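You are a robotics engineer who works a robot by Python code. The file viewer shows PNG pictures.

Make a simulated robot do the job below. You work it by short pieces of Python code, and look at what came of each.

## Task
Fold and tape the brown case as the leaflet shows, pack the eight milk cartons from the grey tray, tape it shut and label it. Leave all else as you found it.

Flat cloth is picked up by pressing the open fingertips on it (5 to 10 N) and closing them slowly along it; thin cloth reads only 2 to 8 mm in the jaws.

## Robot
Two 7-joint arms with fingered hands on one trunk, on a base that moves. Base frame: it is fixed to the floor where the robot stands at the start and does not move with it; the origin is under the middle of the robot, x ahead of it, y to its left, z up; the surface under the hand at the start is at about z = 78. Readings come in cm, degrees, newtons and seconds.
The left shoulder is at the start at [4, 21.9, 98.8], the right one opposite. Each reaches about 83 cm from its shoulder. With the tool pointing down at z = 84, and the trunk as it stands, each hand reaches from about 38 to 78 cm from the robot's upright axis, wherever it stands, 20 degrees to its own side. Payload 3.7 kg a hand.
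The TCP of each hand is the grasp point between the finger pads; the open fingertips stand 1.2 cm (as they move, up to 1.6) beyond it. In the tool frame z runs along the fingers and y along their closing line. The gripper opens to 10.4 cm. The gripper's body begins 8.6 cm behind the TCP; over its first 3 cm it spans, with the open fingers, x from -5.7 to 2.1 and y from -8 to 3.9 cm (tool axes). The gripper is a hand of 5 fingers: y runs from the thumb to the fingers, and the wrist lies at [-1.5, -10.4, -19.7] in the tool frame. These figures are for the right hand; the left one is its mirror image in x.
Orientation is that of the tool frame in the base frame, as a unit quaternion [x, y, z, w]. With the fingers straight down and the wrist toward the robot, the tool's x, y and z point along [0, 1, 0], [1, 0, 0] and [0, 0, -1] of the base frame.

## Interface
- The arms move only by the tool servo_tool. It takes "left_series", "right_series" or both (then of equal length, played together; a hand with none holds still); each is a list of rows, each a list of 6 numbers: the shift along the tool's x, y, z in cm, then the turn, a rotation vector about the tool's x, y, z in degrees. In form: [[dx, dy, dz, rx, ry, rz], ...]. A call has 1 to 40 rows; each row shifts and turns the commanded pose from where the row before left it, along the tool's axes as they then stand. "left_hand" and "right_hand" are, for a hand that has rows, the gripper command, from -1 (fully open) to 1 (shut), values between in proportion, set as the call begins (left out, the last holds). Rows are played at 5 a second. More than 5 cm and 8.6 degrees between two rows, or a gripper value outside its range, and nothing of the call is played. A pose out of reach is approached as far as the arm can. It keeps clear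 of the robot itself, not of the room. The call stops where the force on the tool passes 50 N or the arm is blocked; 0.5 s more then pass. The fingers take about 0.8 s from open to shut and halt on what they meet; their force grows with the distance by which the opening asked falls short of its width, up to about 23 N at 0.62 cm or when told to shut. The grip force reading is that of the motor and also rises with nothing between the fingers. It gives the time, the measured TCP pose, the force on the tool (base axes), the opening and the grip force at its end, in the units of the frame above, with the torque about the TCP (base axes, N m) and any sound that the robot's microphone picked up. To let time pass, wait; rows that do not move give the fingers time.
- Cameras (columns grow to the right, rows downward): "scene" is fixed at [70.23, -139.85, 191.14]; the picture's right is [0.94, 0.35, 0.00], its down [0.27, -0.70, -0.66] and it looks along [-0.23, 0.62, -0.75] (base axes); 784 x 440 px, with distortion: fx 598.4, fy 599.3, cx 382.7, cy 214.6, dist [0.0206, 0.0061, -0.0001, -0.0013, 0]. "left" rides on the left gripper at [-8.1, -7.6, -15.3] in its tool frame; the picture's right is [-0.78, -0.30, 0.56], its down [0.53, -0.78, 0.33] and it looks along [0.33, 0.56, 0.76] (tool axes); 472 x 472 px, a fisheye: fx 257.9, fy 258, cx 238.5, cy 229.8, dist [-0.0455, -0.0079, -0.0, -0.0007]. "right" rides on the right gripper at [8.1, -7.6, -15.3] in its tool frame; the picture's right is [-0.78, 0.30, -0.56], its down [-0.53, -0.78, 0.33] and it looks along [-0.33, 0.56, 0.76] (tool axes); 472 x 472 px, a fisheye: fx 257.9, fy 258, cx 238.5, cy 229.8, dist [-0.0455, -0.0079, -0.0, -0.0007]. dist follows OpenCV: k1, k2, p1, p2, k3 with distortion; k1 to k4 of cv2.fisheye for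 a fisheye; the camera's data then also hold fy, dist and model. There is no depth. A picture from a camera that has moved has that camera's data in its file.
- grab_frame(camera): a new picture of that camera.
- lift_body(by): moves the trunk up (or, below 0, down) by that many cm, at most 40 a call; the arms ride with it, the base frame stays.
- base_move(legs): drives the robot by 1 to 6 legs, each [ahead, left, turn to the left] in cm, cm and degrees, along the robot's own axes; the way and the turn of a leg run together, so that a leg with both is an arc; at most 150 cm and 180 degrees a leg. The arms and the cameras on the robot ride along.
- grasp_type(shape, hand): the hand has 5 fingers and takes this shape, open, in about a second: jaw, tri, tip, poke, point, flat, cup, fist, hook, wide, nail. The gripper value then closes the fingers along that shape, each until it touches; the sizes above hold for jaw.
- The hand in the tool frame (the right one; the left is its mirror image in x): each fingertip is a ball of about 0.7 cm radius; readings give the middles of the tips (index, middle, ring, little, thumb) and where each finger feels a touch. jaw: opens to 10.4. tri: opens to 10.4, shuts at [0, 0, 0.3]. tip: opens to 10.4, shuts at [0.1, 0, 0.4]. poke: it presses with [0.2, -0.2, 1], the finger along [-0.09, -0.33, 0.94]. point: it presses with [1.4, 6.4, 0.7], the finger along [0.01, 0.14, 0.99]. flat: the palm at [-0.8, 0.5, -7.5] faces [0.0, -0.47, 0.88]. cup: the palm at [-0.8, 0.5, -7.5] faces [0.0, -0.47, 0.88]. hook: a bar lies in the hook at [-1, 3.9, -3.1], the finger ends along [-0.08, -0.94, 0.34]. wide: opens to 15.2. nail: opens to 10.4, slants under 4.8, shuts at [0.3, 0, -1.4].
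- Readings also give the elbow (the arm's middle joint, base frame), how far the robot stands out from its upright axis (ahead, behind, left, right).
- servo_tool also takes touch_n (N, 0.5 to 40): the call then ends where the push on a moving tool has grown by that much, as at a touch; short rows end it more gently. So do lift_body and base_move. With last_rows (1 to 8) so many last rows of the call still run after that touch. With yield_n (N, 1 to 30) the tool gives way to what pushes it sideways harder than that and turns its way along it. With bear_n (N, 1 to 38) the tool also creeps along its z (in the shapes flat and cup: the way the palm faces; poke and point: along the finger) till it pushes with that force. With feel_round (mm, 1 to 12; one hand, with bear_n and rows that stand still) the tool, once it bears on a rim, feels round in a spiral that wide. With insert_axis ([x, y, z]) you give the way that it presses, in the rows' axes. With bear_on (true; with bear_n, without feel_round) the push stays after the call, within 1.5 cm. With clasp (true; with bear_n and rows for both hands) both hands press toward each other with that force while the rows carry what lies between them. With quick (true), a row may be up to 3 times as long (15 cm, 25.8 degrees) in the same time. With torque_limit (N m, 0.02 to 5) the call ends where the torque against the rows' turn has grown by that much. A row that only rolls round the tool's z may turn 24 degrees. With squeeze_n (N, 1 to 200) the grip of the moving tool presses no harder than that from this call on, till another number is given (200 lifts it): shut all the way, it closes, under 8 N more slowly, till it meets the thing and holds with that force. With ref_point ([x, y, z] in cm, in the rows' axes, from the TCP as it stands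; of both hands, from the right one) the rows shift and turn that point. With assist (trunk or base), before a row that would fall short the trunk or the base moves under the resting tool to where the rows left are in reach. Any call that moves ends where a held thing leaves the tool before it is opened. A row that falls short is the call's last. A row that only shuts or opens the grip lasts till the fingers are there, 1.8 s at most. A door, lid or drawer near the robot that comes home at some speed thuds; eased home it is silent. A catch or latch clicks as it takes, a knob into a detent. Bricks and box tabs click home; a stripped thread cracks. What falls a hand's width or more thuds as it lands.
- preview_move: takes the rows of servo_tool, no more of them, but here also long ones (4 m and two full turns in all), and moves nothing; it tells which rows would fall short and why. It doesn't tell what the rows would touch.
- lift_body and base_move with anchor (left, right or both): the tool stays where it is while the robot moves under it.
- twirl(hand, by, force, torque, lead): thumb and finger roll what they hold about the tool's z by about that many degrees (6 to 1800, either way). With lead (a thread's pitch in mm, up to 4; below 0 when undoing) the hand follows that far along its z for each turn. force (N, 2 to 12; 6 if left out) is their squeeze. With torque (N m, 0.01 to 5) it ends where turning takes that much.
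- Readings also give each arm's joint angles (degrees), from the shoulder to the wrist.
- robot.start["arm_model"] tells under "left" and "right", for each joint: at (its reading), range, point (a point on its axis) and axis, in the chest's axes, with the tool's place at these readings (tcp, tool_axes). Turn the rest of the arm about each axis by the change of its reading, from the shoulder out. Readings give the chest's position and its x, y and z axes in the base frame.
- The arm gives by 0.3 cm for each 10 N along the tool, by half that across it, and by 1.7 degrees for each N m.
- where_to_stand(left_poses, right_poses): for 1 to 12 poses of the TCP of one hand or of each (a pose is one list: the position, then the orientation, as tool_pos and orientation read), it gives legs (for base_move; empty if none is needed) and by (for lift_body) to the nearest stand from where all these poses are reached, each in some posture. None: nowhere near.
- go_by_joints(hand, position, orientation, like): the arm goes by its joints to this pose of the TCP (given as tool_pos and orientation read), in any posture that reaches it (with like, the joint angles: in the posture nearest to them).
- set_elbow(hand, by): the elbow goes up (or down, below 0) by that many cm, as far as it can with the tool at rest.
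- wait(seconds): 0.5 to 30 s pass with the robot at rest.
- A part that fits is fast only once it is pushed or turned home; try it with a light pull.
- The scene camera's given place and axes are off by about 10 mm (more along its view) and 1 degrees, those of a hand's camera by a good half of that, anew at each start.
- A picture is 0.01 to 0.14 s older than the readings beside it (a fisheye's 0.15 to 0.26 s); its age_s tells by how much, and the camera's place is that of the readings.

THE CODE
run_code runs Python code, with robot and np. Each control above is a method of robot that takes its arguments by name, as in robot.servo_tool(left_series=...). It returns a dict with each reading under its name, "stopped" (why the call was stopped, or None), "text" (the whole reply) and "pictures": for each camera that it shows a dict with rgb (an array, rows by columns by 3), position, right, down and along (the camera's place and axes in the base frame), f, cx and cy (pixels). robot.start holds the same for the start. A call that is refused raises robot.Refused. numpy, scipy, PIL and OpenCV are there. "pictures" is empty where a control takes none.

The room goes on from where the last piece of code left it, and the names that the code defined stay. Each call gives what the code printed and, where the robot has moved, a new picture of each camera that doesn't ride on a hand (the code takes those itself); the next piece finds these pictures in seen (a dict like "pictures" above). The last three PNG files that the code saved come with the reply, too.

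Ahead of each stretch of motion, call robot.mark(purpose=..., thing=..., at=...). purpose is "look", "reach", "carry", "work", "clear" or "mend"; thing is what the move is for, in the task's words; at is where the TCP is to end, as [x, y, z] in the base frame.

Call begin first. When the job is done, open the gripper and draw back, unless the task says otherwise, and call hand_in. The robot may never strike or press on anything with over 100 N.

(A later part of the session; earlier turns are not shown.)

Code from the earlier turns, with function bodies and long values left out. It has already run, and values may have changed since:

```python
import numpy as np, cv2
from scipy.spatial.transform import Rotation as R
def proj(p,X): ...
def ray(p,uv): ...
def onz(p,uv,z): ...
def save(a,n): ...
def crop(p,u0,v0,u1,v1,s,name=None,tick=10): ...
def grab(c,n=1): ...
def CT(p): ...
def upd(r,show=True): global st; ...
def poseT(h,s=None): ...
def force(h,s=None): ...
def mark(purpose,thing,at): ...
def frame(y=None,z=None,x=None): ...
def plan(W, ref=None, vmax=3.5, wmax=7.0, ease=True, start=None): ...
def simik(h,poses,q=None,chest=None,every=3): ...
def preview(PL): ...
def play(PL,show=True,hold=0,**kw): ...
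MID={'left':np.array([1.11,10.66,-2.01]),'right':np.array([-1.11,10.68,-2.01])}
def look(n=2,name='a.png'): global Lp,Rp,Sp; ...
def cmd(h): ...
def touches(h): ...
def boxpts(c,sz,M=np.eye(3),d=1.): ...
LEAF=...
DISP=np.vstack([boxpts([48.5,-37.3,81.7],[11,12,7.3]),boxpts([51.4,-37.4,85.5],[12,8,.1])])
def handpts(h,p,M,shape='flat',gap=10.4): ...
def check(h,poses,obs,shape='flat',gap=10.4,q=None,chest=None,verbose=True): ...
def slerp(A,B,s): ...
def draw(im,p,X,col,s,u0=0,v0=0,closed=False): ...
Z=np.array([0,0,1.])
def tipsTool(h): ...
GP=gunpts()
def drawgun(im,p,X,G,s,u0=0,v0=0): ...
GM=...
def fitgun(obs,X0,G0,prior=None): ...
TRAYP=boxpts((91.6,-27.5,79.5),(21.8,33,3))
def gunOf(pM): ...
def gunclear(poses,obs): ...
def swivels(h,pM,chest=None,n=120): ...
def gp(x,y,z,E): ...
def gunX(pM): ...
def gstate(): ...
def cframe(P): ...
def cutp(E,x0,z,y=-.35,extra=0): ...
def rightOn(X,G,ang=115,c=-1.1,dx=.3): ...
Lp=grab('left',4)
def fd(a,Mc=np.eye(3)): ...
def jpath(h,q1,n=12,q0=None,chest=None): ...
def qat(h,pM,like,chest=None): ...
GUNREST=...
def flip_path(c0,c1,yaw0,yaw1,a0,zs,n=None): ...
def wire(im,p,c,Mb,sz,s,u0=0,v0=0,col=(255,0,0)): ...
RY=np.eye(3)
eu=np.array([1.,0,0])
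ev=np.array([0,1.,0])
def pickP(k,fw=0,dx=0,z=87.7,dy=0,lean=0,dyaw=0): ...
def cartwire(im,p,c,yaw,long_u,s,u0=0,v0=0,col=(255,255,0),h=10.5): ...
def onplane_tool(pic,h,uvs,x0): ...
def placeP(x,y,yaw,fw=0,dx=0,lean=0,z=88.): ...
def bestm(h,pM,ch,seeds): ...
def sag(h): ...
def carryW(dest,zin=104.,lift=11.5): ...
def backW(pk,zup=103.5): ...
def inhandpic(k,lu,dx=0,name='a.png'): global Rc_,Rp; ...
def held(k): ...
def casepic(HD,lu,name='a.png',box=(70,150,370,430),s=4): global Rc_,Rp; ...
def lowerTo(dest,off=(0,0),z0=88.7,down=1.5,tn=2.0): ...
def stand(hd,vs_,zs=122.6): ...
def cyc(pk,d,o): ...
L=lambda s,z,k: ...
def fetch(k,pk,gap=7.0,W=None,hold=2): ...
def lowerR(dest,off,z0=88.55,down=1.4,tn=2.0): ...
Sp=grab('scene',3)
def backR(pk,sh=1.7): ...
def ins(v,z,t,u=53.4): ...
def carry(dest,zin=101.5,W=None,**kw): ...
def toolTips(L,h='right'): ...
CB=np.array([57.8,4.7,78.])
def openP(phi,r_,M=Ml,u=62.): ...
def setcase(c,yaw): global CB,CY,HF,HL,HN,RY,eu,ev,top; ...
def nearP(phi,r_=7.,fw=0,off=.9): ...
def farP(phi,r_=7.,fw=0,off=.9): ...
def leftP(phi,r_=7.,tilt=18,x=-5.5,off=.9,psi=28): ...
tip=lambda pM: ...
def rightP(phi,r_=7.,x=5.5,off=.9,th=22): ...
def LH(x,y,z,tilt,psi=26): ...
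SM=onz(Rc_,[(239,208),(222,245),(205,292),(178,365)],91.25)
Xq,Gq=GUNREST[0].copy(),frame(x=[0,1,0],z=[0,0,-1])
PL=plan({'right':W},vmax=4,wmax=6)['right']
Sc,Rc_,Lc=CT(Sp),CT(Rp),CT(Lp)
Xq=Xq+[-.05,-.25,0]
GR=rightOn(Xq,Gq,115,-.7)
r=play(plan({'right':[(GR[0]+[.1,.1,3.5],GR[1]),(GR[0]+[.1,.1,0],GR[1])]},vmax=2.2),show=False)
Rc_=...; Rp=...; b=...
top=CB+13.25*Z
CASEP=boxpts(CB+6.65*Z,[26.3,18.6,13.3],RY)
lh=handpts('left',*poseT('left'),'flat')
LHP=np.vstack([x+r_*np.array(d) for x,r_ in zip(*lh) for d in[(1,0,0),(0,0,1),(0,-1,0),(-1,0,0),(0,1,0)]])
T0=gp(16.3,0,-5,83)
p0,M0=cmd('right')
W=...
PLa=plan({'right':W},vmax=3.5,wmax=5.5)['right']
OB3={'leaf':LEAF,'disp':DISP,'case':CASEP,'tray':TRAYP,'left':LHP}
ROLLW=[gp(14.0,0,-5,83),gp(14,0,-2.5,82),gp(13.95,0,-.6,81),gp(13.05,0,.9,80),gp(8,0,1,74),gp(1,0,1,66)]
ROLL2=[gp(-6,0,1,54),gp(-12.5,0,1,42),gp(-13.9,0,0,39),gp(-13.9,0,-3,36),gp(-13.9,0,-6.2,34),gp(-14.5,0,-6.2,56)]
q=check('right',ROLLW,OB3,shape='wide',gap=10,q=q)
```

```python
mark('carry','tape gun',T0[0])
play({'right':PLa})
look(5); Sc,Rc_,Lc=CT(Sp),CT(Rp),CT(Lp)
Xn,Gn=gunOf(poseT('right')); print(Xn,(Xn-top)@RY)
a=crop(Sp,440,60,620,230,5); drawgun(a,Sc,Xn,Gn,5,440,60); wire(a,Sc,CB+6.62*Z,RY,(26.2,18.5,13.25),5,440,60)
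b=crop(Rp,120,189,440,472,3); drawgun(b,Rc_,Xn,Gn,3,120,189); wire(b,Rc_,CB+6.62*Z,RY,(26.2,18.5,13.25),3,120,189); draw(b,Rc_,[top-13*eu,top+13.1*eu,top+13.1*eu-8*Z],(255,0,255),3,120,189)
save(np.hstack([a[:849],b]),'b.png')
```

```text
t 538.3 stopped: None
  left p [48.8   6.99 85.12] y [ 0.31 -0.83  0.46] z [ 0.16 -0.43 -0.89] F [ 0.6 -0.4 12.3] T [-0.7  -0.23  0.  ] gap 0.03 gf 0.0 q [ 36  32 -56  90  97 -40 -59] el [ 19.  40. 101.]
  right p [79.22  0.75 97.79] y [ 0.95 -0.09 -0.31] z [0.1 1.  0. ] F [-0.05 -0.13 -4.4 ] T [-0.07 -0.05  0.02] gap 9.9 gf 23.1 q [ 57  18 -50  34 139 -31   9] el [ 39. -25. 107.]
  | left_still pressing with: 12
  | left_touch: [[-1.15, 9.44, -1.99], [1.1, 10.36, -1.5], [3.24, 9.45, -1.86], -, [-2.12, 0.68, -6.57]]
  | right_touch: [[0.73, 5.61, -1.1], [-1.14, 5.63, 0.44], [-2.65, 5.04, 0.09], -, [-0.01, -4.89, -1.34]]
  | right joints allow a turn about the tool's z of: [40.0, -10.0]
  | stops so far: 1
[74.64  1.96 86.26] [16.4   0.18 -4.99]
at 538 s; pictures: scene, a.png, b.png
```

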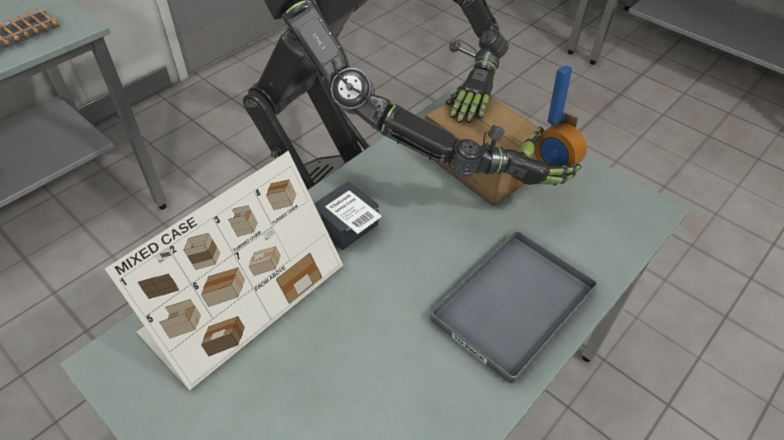

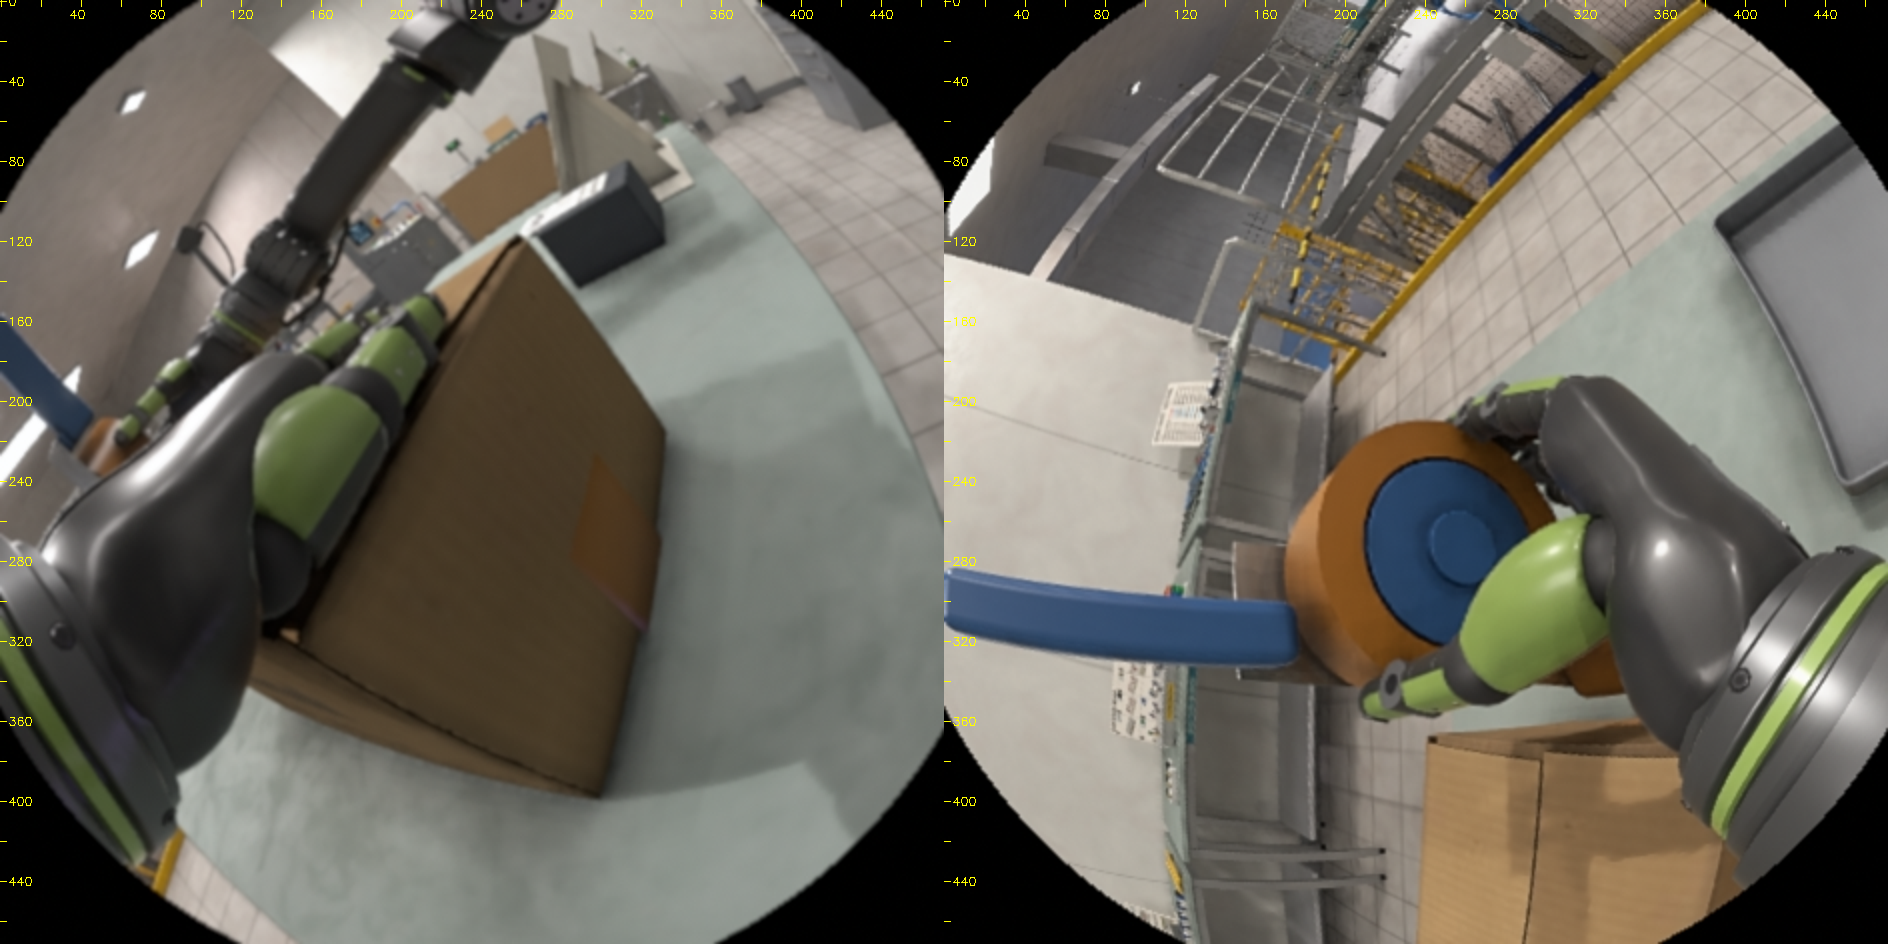

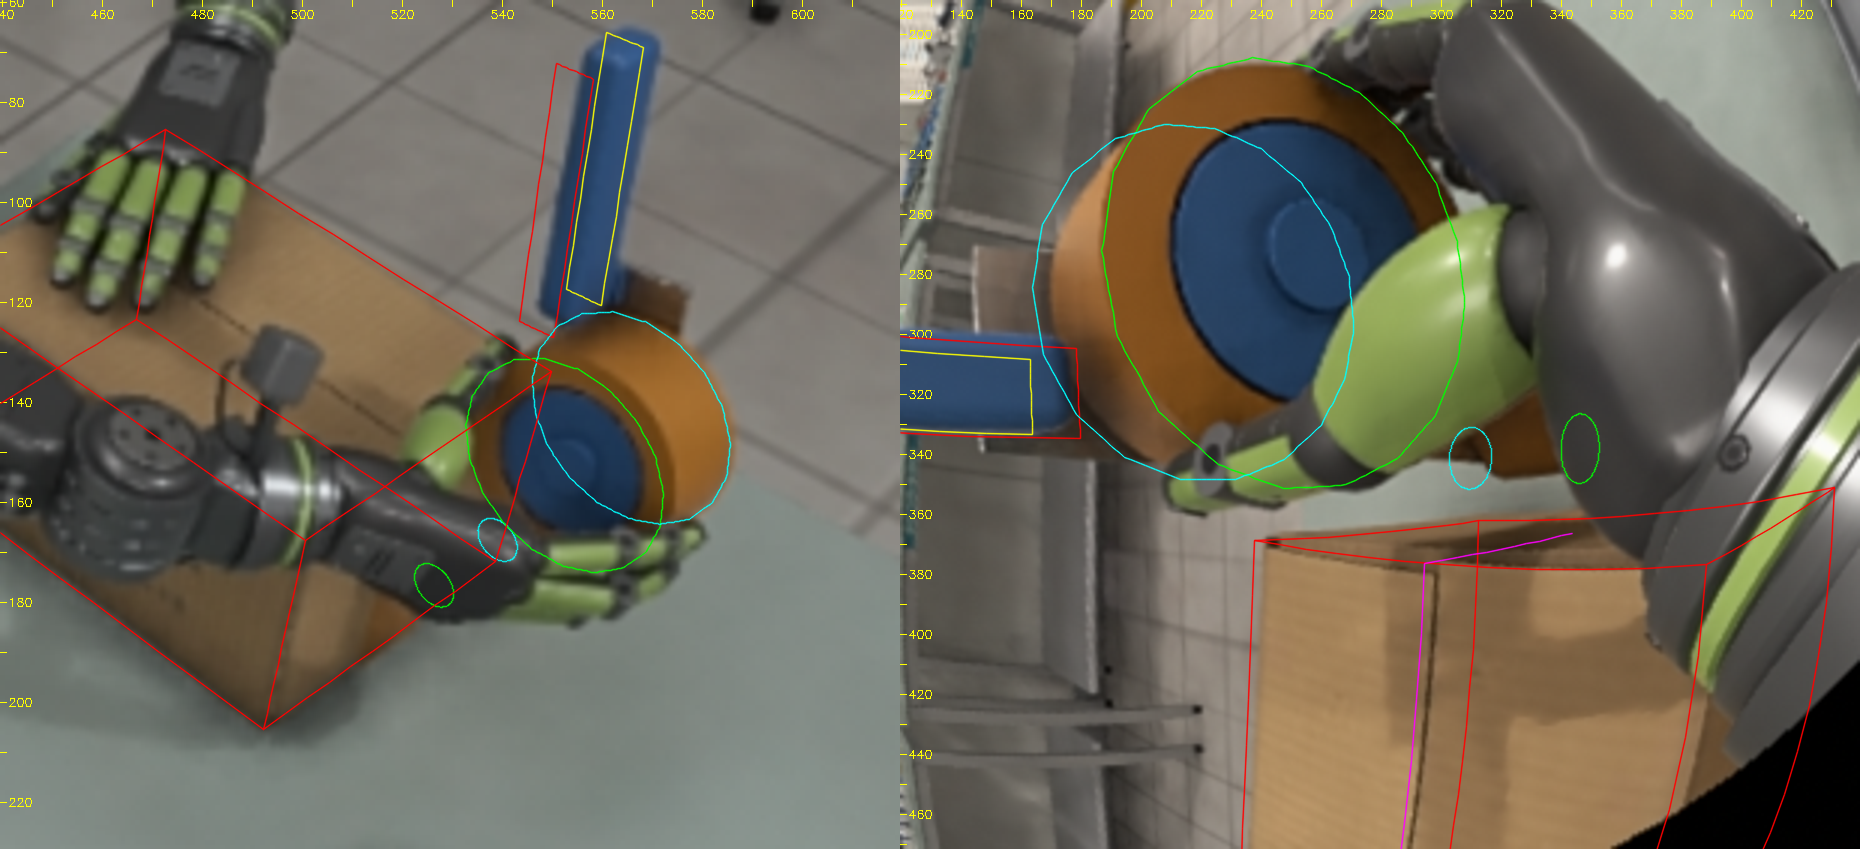

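```python
save(crop(Rp,0,200,400,472,4,tick=10),'a.png'); save(np.hstack([crop(Sp,510,55,600,195,7),crop(Lp,0,130,110,270,7)]),'b.png')
```

```text
at 538 s; pictures: a.png, b.png
```

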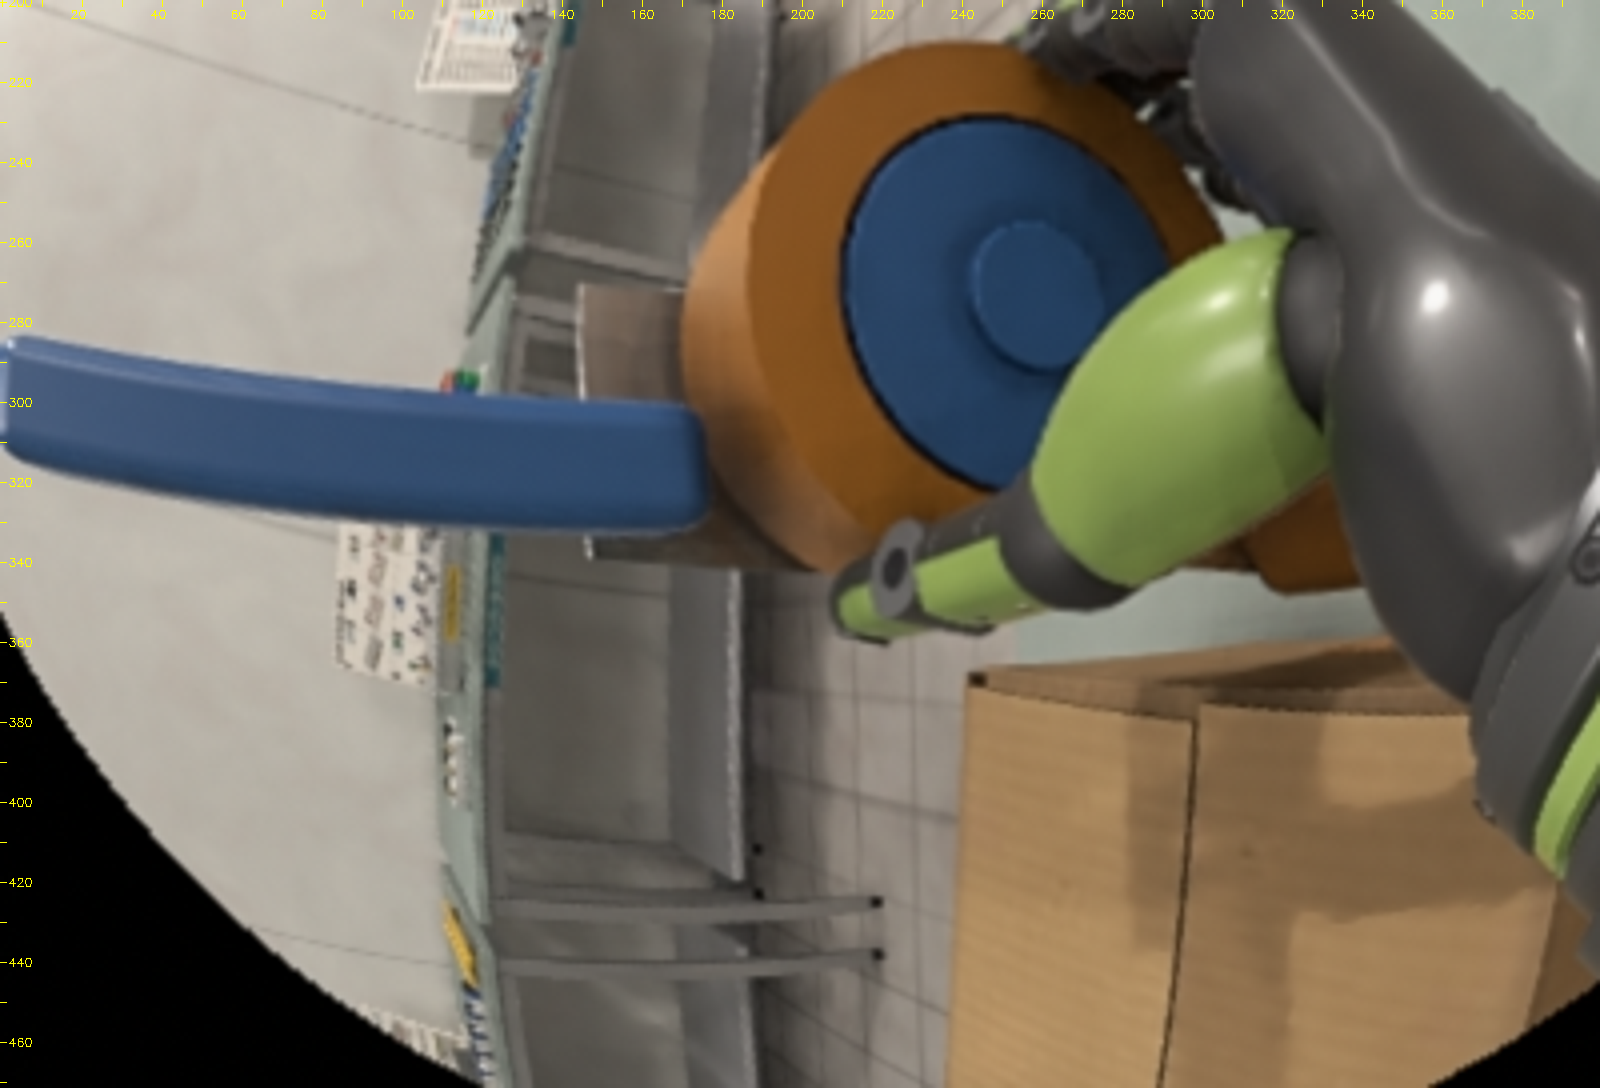

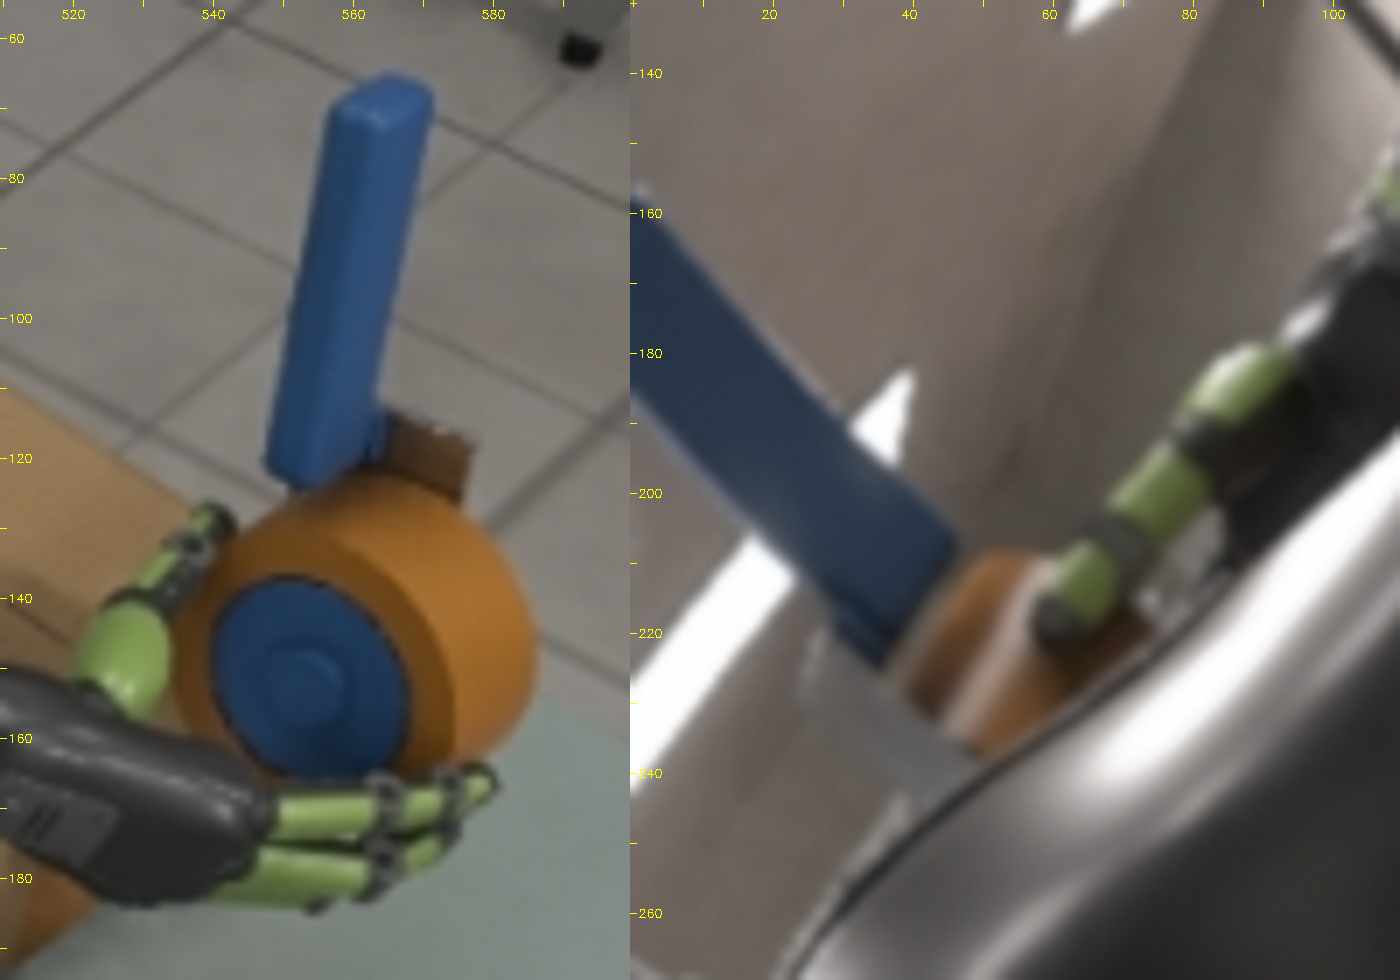

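```python
obs=[(Rc_,'hub',(258.5,272.5)),(Rc_,'pc1',(144.5,271)),(Rc_,'pc2',(146.5,339)),(Sc,'hub',(552.5,152)),(Sc,'tailc',(563.8,68.3)),(Sc,'pc1',(577,117.5)),(Rc_,'disc',(251.5,275.5)),(Sc,'disc',(553.8,151.3))]
X2,G2_,res=fitgun(obs,Xn,Gn); print(res,(X2-Xn)@RY,np.degrees(R.from_matrix(Gn.T@G2_).as_rotvec()))
print('grip-time residuals',[ (k,(proj(Rc_,Xn+Gn@np.array(GM[k],float))[0]-np.array(uv)).round(1)) for k,uv in(('hub',(259.5,274.5)),('pc1',(139,267.5)),('pc2',(141,338.5)))])
print('rollerB',proj(Rc_,Xn+Gn@np.array([0,-1.2,2.5])),proj(Rc_,X2+G2_@np.array([0,-1.2,2.5])))
print((onz(Rc_,[(298.5,379),(295,420),(290,470),(241,369),(239,420),(237,470),(330,372),(388,420)],91.2)-top)@RY)
b=crop(Rp,0,200,400,472,4); drawgun(b,Rc_,X2,G2_,4,0,200); save(b,'a.png')
```

```text
[-2.4  1.2 -1.8  2.9  0.1 -3.  -0.   0.8  0.3 -0.1 -0.4  0.2  3.2 -1.1 -0.8  1.2] [ 0.62 -1.47 -0.18] [ 3.86 -6.42 -1.9 ]
grip-time residuals [('hub', array([-0.3,  3.9])), ('pc1', array([0.8, 0.3])), ('pc2', array([-0.6, -5.5]))]
rollerB [[309.87 351.32]] [[323.73 346.18]]
[[12.84 -0.5  -0.05]
 [ 8.59 -0.36 -0.05]
 [ 2.27 -0.42 -0.05]
 [13.11  8.57 -0.05]
 [ 6.34  8.58 -0.05]
 [-1.87  8.52 -0.05]
 [13.62 -3.98 -0.05]
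 [ 9.6  -9.59 -0.05]]
at 538 s; pictures: a.png
```

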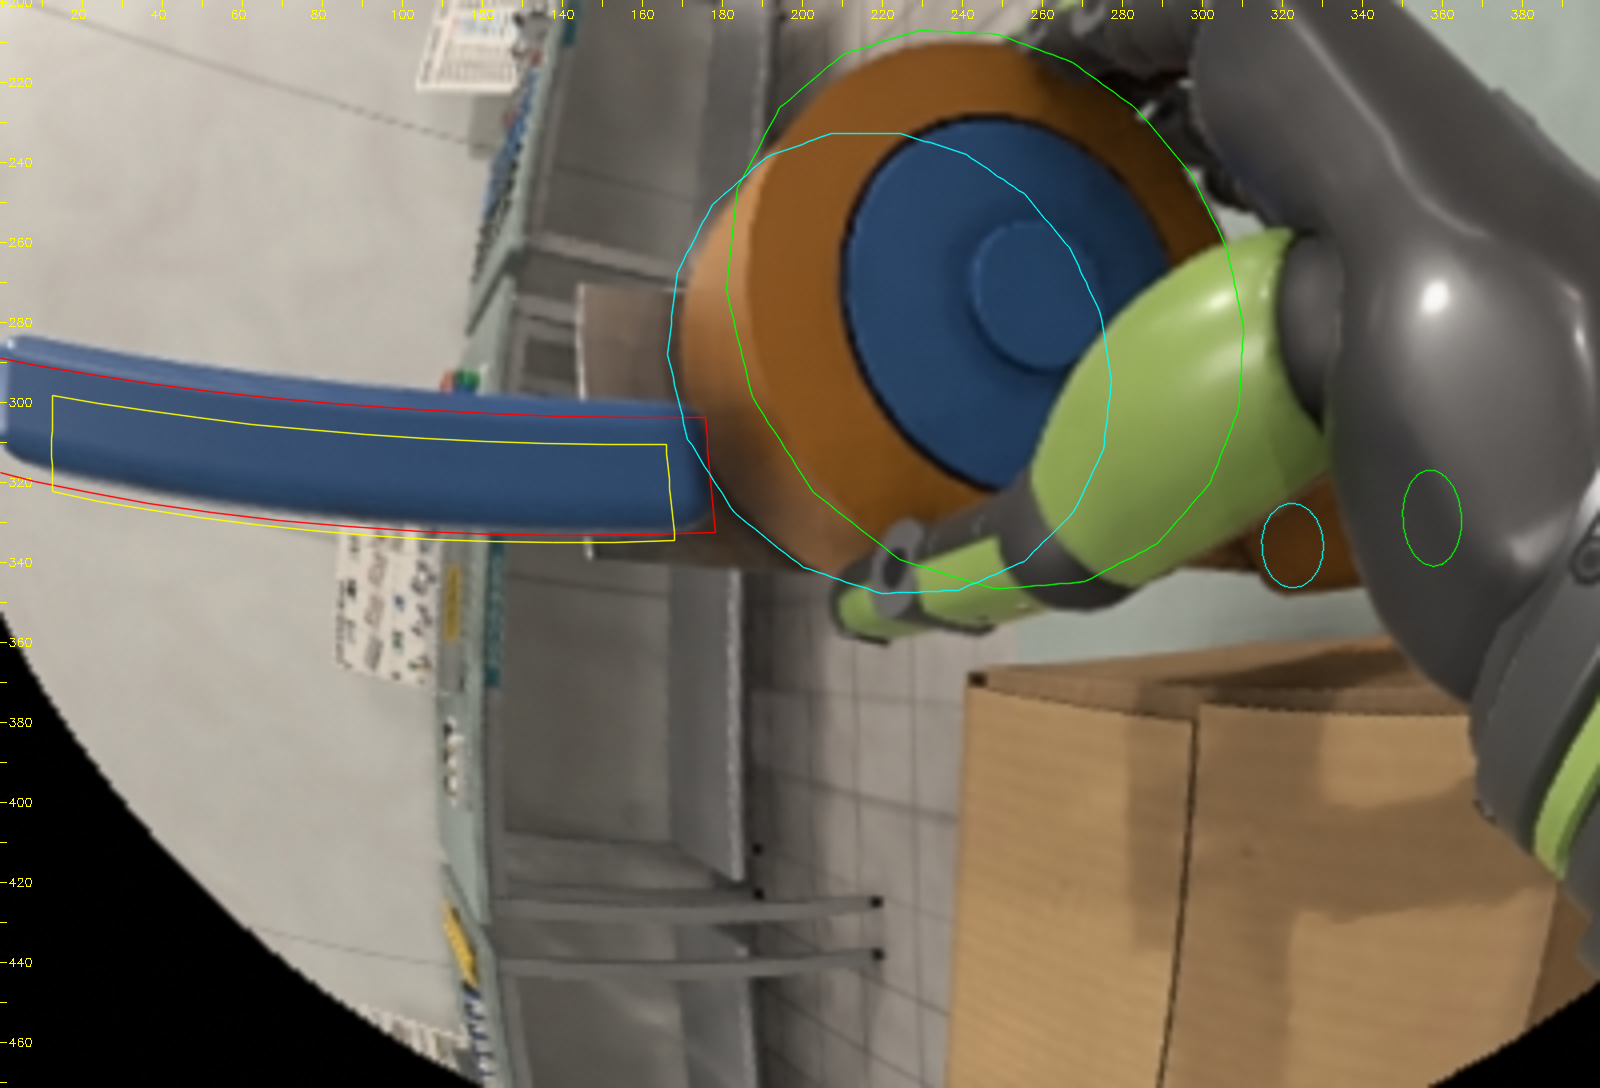

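```python
def gpoint(uv,c):
    d=ray(Rc_,[uv])[0]; o=Gn.T@(np.array(Rc_['position'])-Xn); d=Gn.T@d; return o+d*(c-o[2])/d[2]
feat=[((139,267),2.8,(144.3,270.5)),((141,338.5),2.8,(147,338.8)),((259,276.5),-3.1,(258.3,273)),((306,350),2.4,(318.3,347.5)),((176,331.5),-1.5,(176,329.5))]
obs=[(Rc_,tuple(gpoint(a,c)),b) for a,c,b in feat]; print([np.round(o[1],1) for o in obs])
obs+=[(Sc,'tailc',(563.8,68.3)),(Sc,'disc',(553.8,151.3)),(Sc,'pc1',(577,117.5))]
X2,G2_,res=fitgun(obs,Xn,Gn); print(res,(X2-Xn)@RY,np.degrees(R.from_matrix(Gn.T@G2_).as_rotvec()))
X3,G3_,res=fitgun(obs[:5],Xn,Gn); print(res,(X3-Xn)@RY,np.degrees(R.from_matrix(Gn.T@G3_).as_rotvec()))
print(tipsTool('right'))
```

```text
[array([17.8,  7.3,  2.8]), array([17.7,  1.7,  2.8]), array([10.8,  5.9, -3.1]), array([ 0.7, -0.9,  2.4]), array([16.3,  2.3, -1.5])]
[-0.7  0.2  0.2  0.5 -0.7 -0.1 -0.3 -0.3  0.   0.   1.1  1.  -1.6  1.6 -0.3  1.2] [ 0.33 -1.32 -0.22] [ 2.42 -5.81 -0.7 ]
[-0.3 -0.2  0.3  0.1 -0.1  0.1  0.   0.1  0.1 -0. ] [ 0.26 -1.38 -0.21] [ 2.12 -6.01 -0.44]
[[ 0.59  6.18  0.07]
 [-1.1   5.98  0.36]
 [-2.74  5.58  0.01]
 [-4.25  5.3  -1.67]
 [ 0.   -5.72  0.21]]
at 538 s; pictures: none, as the robot has not moved
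```

```python
p_,M_=poseT('right'); GOFF=(G2_.T@(p_-X2),G2_.T@M_)
setcase((CB-.45*ev+.1*eu)[:2],-5.6); top=CB+13.25*Z
def gst():
    X,G=gunOf(poseT('right')); print('roller',(X-top)@RY,'E %.1f'%np.degrees(np.arcsin(G[2,0])),'c',G[:,2]@RY,'F',force('right')@RY,'FL',force('left')@RY)
A0=gp(15.3,0,-5,83)
preview({'right':[A0,gp(14,0,-5,83),gp(13.9,0,0,81),gp(8,0,1,74),gp(1,0,1,66),gp(-6,0,1,54),gp(-12.5,0,1,42),gp(-13.9,0,-6.2,34),gp(-14.5,0,-6.2,56)]})
mark('work','tape on the top seam',gp(1,0,1,66)[0])
play(plan({'right':[A0]},vmax=1.5,wmax=3),show=False); gst()
r=play({'right':[gp(x,0,-5,83) for x in(15.0,14.7,14.45,14.2,13.95,13.7,13.45)]},touch_n=4); gst()
Xc,_=gunOf(cmd('right')); print((Xc-top)@RY)
```

```text
every row is in reach
right fingertips at the last pose, as now bent (base frame): [[46.0, -15.9, 99.0], [46.2, -15.5, 97.3], [46.0, -15.6, 95.6], [45.3, -16.9, 93.8], [35.7, -10.2, 96.7]]
roller [15.23 -0.07 -4.94] E 83.2 c [-0.  1. -0.] F [ 0.61  0.56 -3.5 ] FL [-0.35  1.06 12.  ]
t 541.4 stopped: stopped in row 7 (right hand): the force on the tool changed by as much as was asked; the commanded pose now lies on the row's line, as far along as the tool got
  left p [48.8   7.08 85.17] y [ 0.31 -0.83  0.46] z [ 0.16 -0.43 -0.89] F [-1.14  0.39 11.6 ] T [-0.74 -0.33  0.03] gap 0.03 gf 0.0 q [ 35  32 -56  90  97 -40 -60] el [ 19.  41. 100.]
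  right p [76.67  0.13 98.1 ] y [ 0.95 -0.1  -0.3 ] z [0.13 0.98 0.11] F [ 3.07 -0.34 -5.2 ] T [-0.08 -0.49 -0.08] gap 9.9 gf 22.1 q [ 47  21 -40  47 136 -26  10] el [ 36. -27. 103.]
  | left_still pressing with: 12
  | left_touch: [[-1.22, 9.47, -1.98], [1.11, 10.41, -1.48], [3.27, 9.48, -1.89], -, [-3.07, 3.07, -5.19]]
  | right_touch: [[0.71, 5.44, -1.1], [-1.09, 5.6, 0.35], [-2.56, 5.23, -0.03], -, [-0.09, -5.03, -1.37]]
  | right joints allow a turn about the tool's z of: [60.0, -30.0]
  | heard: rip
  | stops so far: 1
  | stopped in row 7 (right hand): the force on the tool changed by as much as was asked; the commanded pose now lies on the row's line, as far along as the tool got
roller [14.27 -0.09 -4.92] E 81.9 c [0.01 1.   0.  ] F [ 3.09 -0.04 -5.2 ] FL [-1.17  0.28 11.6 ]
[14.03 -0.03 -5.01]
at 541 s; pictures: scene
```

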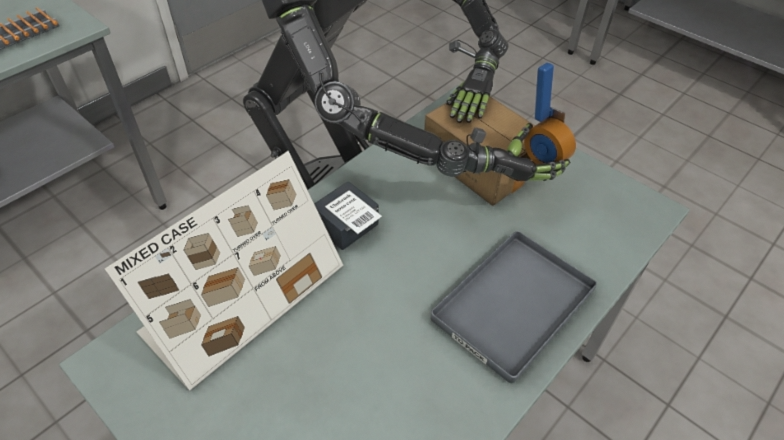

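```python
RREF=GOFF[1].T@(-GOFF[0])
W=[gp(14.0,0,-2.6,82),gp(13.98,0,-.6,81),gp(13.92,0,0,81),gp(13.62,0,.55,80.5),gp(13.08,0,.9,80),gp(12,0,1.0,78.5)]
PLa=plan({'right':W},ref={'right':RREF},vmax=.8,wmax=2.5,ease=False)['right']
PLb=plan({'right':[gp(7,0,1,72),gp(1.3,0,1,66)]},ref={'right':RREF},vmax=1.3,wmax=2.5,start={'right':PLa[-1]})['right']
r=play({'right':PLa+PLb}); gst()
look(4); Sc,Rc_,Lc=CT(Sp),CT(Rp),CT(Lp); save(crop(Sp,400,30,600,220,6),'b.png')
```

```text
t 546.6 stopped: None
  left p [48.76  7.09 85.18] y [ 0.31 -0.83  0.46] z [ 0.16 -0.43 -0.89] F [-0.67  0.05 11.8 ] T [-0.69 -0.26  0.1 ] gap 9.6 gf 0.0 q [ 36  32 -56  90  97 -40 -60] el [ 19.  41. 101.]
  right p [ 60.31   1.91 104.91] y [ 1.   -0.09 -0.03] z [0.09 0.99 0.11] F [ 0.82 -0.41  2.6 ] T [-0.05 -0.08  0.02] gap 9.9 gf 23.5 q [ 27  40 -43 101 122   1  20] el [ 27. -38. 101.]
  | left_still pressing with: 12
  | left_touch: [[-1.14, 9.39, -2.05], [1.05, 10.45, -1.51], [3.39, 9.46, -1.9], -, [-2.88, 3.1, -5.31]]
  | right_touch: [[0.62, 5.47, -0.99], [-0.97, 5.47, 0.51], [-2.56, 5.13, 0.19], -, [-0.06, -5.05, -1.28]]
  | right joints allow a turn about the tool's z of: [190.0, -130.0]
  | heard: rip, rip, rip, rip
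  | stops so far: 1
roller [1.17 0.06 1.18] E 66.1 c [-0.  1.  0.] F [ 0.86 -0.33  2.6 ] FL [-0.67 -0.02 11.8 ]
at 547 s; pictures: scene, a.png, b.png
```

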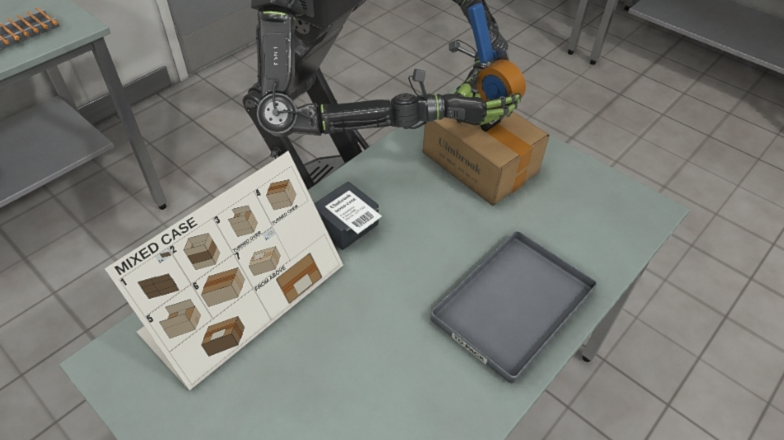

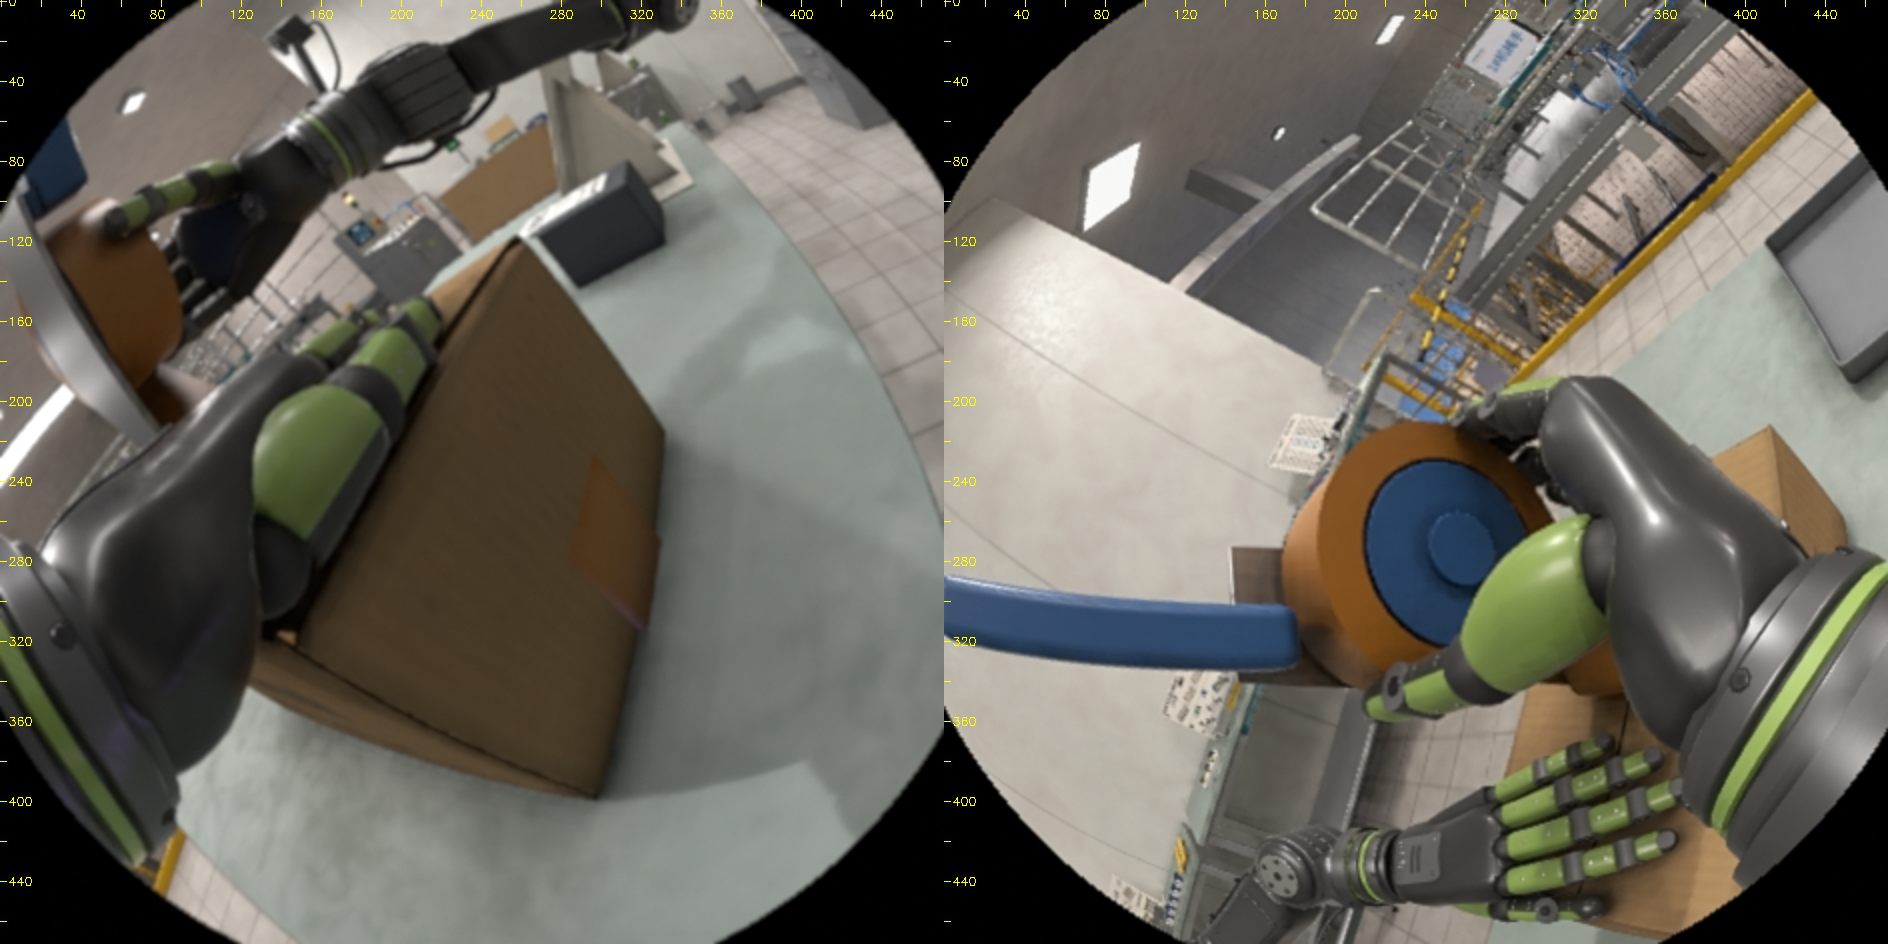

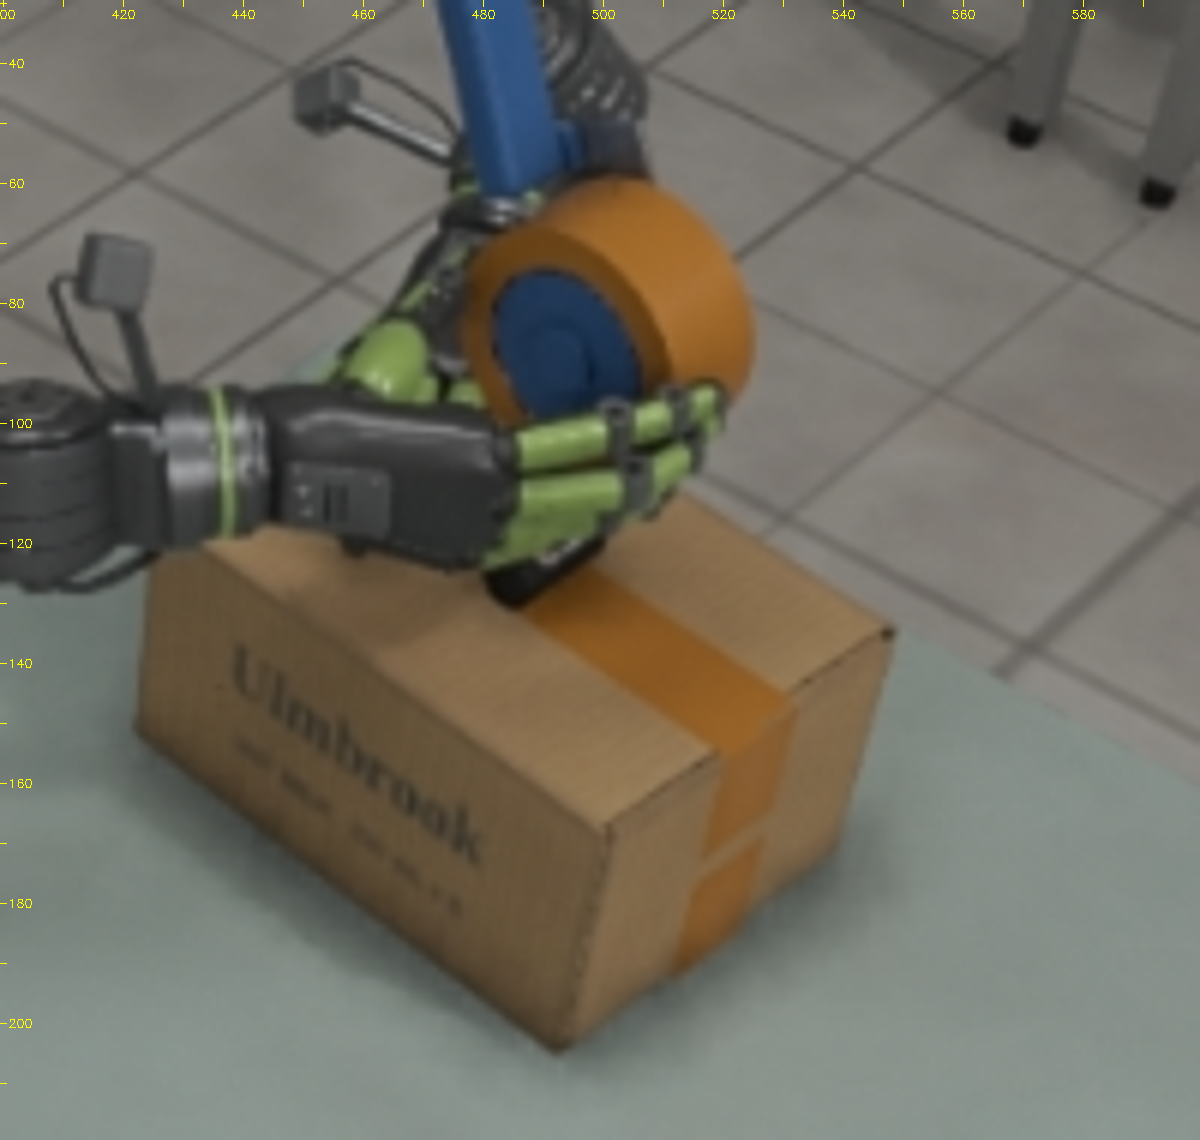

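```python
W=[LH(-5.7,-3.6,92.1,4),LH(-5.5,0,92.6,6),LH(-5.3,4.4,92.4,9),LH(-5.3,4.9,91.2,9)]
mark('work','long flaps of the case',W[-1][0])
play(plan({'left':W},ref={'left':MID['left']},vmax=2,wmax=3),show=False)
r=upd(robot.servo_tool(left_series=[[0.]*6]*5,bear_n=10,bear_on=True)); print([None if t is None else (t-top)@RY for t in touches('left')]); gst()
look(4); Sc,Rc_,Lc=CT(Sp),CT(Rp),CT(Lp)
a=crop(Lp,130,80,380,400,3); wire(a,Lc,CB+6.62*Z,RY,(26.2,18.5,13.25),3,130,80)
b=crop(Rp,230,280,460,472,5); draw(b,Rc_,[top-13*eu,top+1*eu],(255,0,255),5,230,280); draw(b,Rc_,[top-13.1*eu+9*ev,top-13.1*eu-9*ev],(255,0,0),5,230,280)
save(np.hstack([a,b]),'b.png')
```

```text
t 550.2 stopped: None
  left p [49.29 16.8  85.92] y [ 0.32 -0.88  0.35] z [ 0.12 -0.33 -0.94] F [-0.32 -2.09  8.2 ] T [-0.54 -0.38 -0.12] gap 0.0 gf 0.1 q [ 38  40 -52  87 102 -50 -64] el [ 18.  44. 104.]
  right p [ 60.3    1.87 104.98] y [ 1.   -0.09 -0.02] z [0.1  0.99 0.11] F [0.87 0.26 3.6 ] T [-0.03 -0.08  0.01] gap 9.89 gf 23.3 q [ 27  40 -43 101 122   2  20] el [ 28. -37. 101.]
  | left_mean force: [-1.25, -0.69, 6.12]
  | left_still pressing with: 10
  | left_touch: [[-1.19, 9.56, -2.14], [1.02, 10.64, -1.81], [3.22, 9.82, -2.04], -, -]
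  | right_mean force: [0.5, 0.02, 2.55]
  | right_touch: [[0.65, 5.36, -1.03], [-0.96, 5.38, 0.54], [-2.46, 5.0, 0.19], -, [0.15, -5.1, -1.36]]
  | left joints allow a turn about the tool's z of: [140.0, -150.0]
  | stops so far: 1
[array([-7.89,  5.05,  0.02]), array([-5.4,  5. ,  0.1]), array([-3.79,  6.73,  0.03]), None, None]
roller [ 1.2  -0.02  1.25] E 65.9 c [-0.  1. -0.] F [0.84 0.34 3.6 ] FL [-0.12 -2.11  8.2 ]
at 550 s; pictures: scene, a.png, b.png
```

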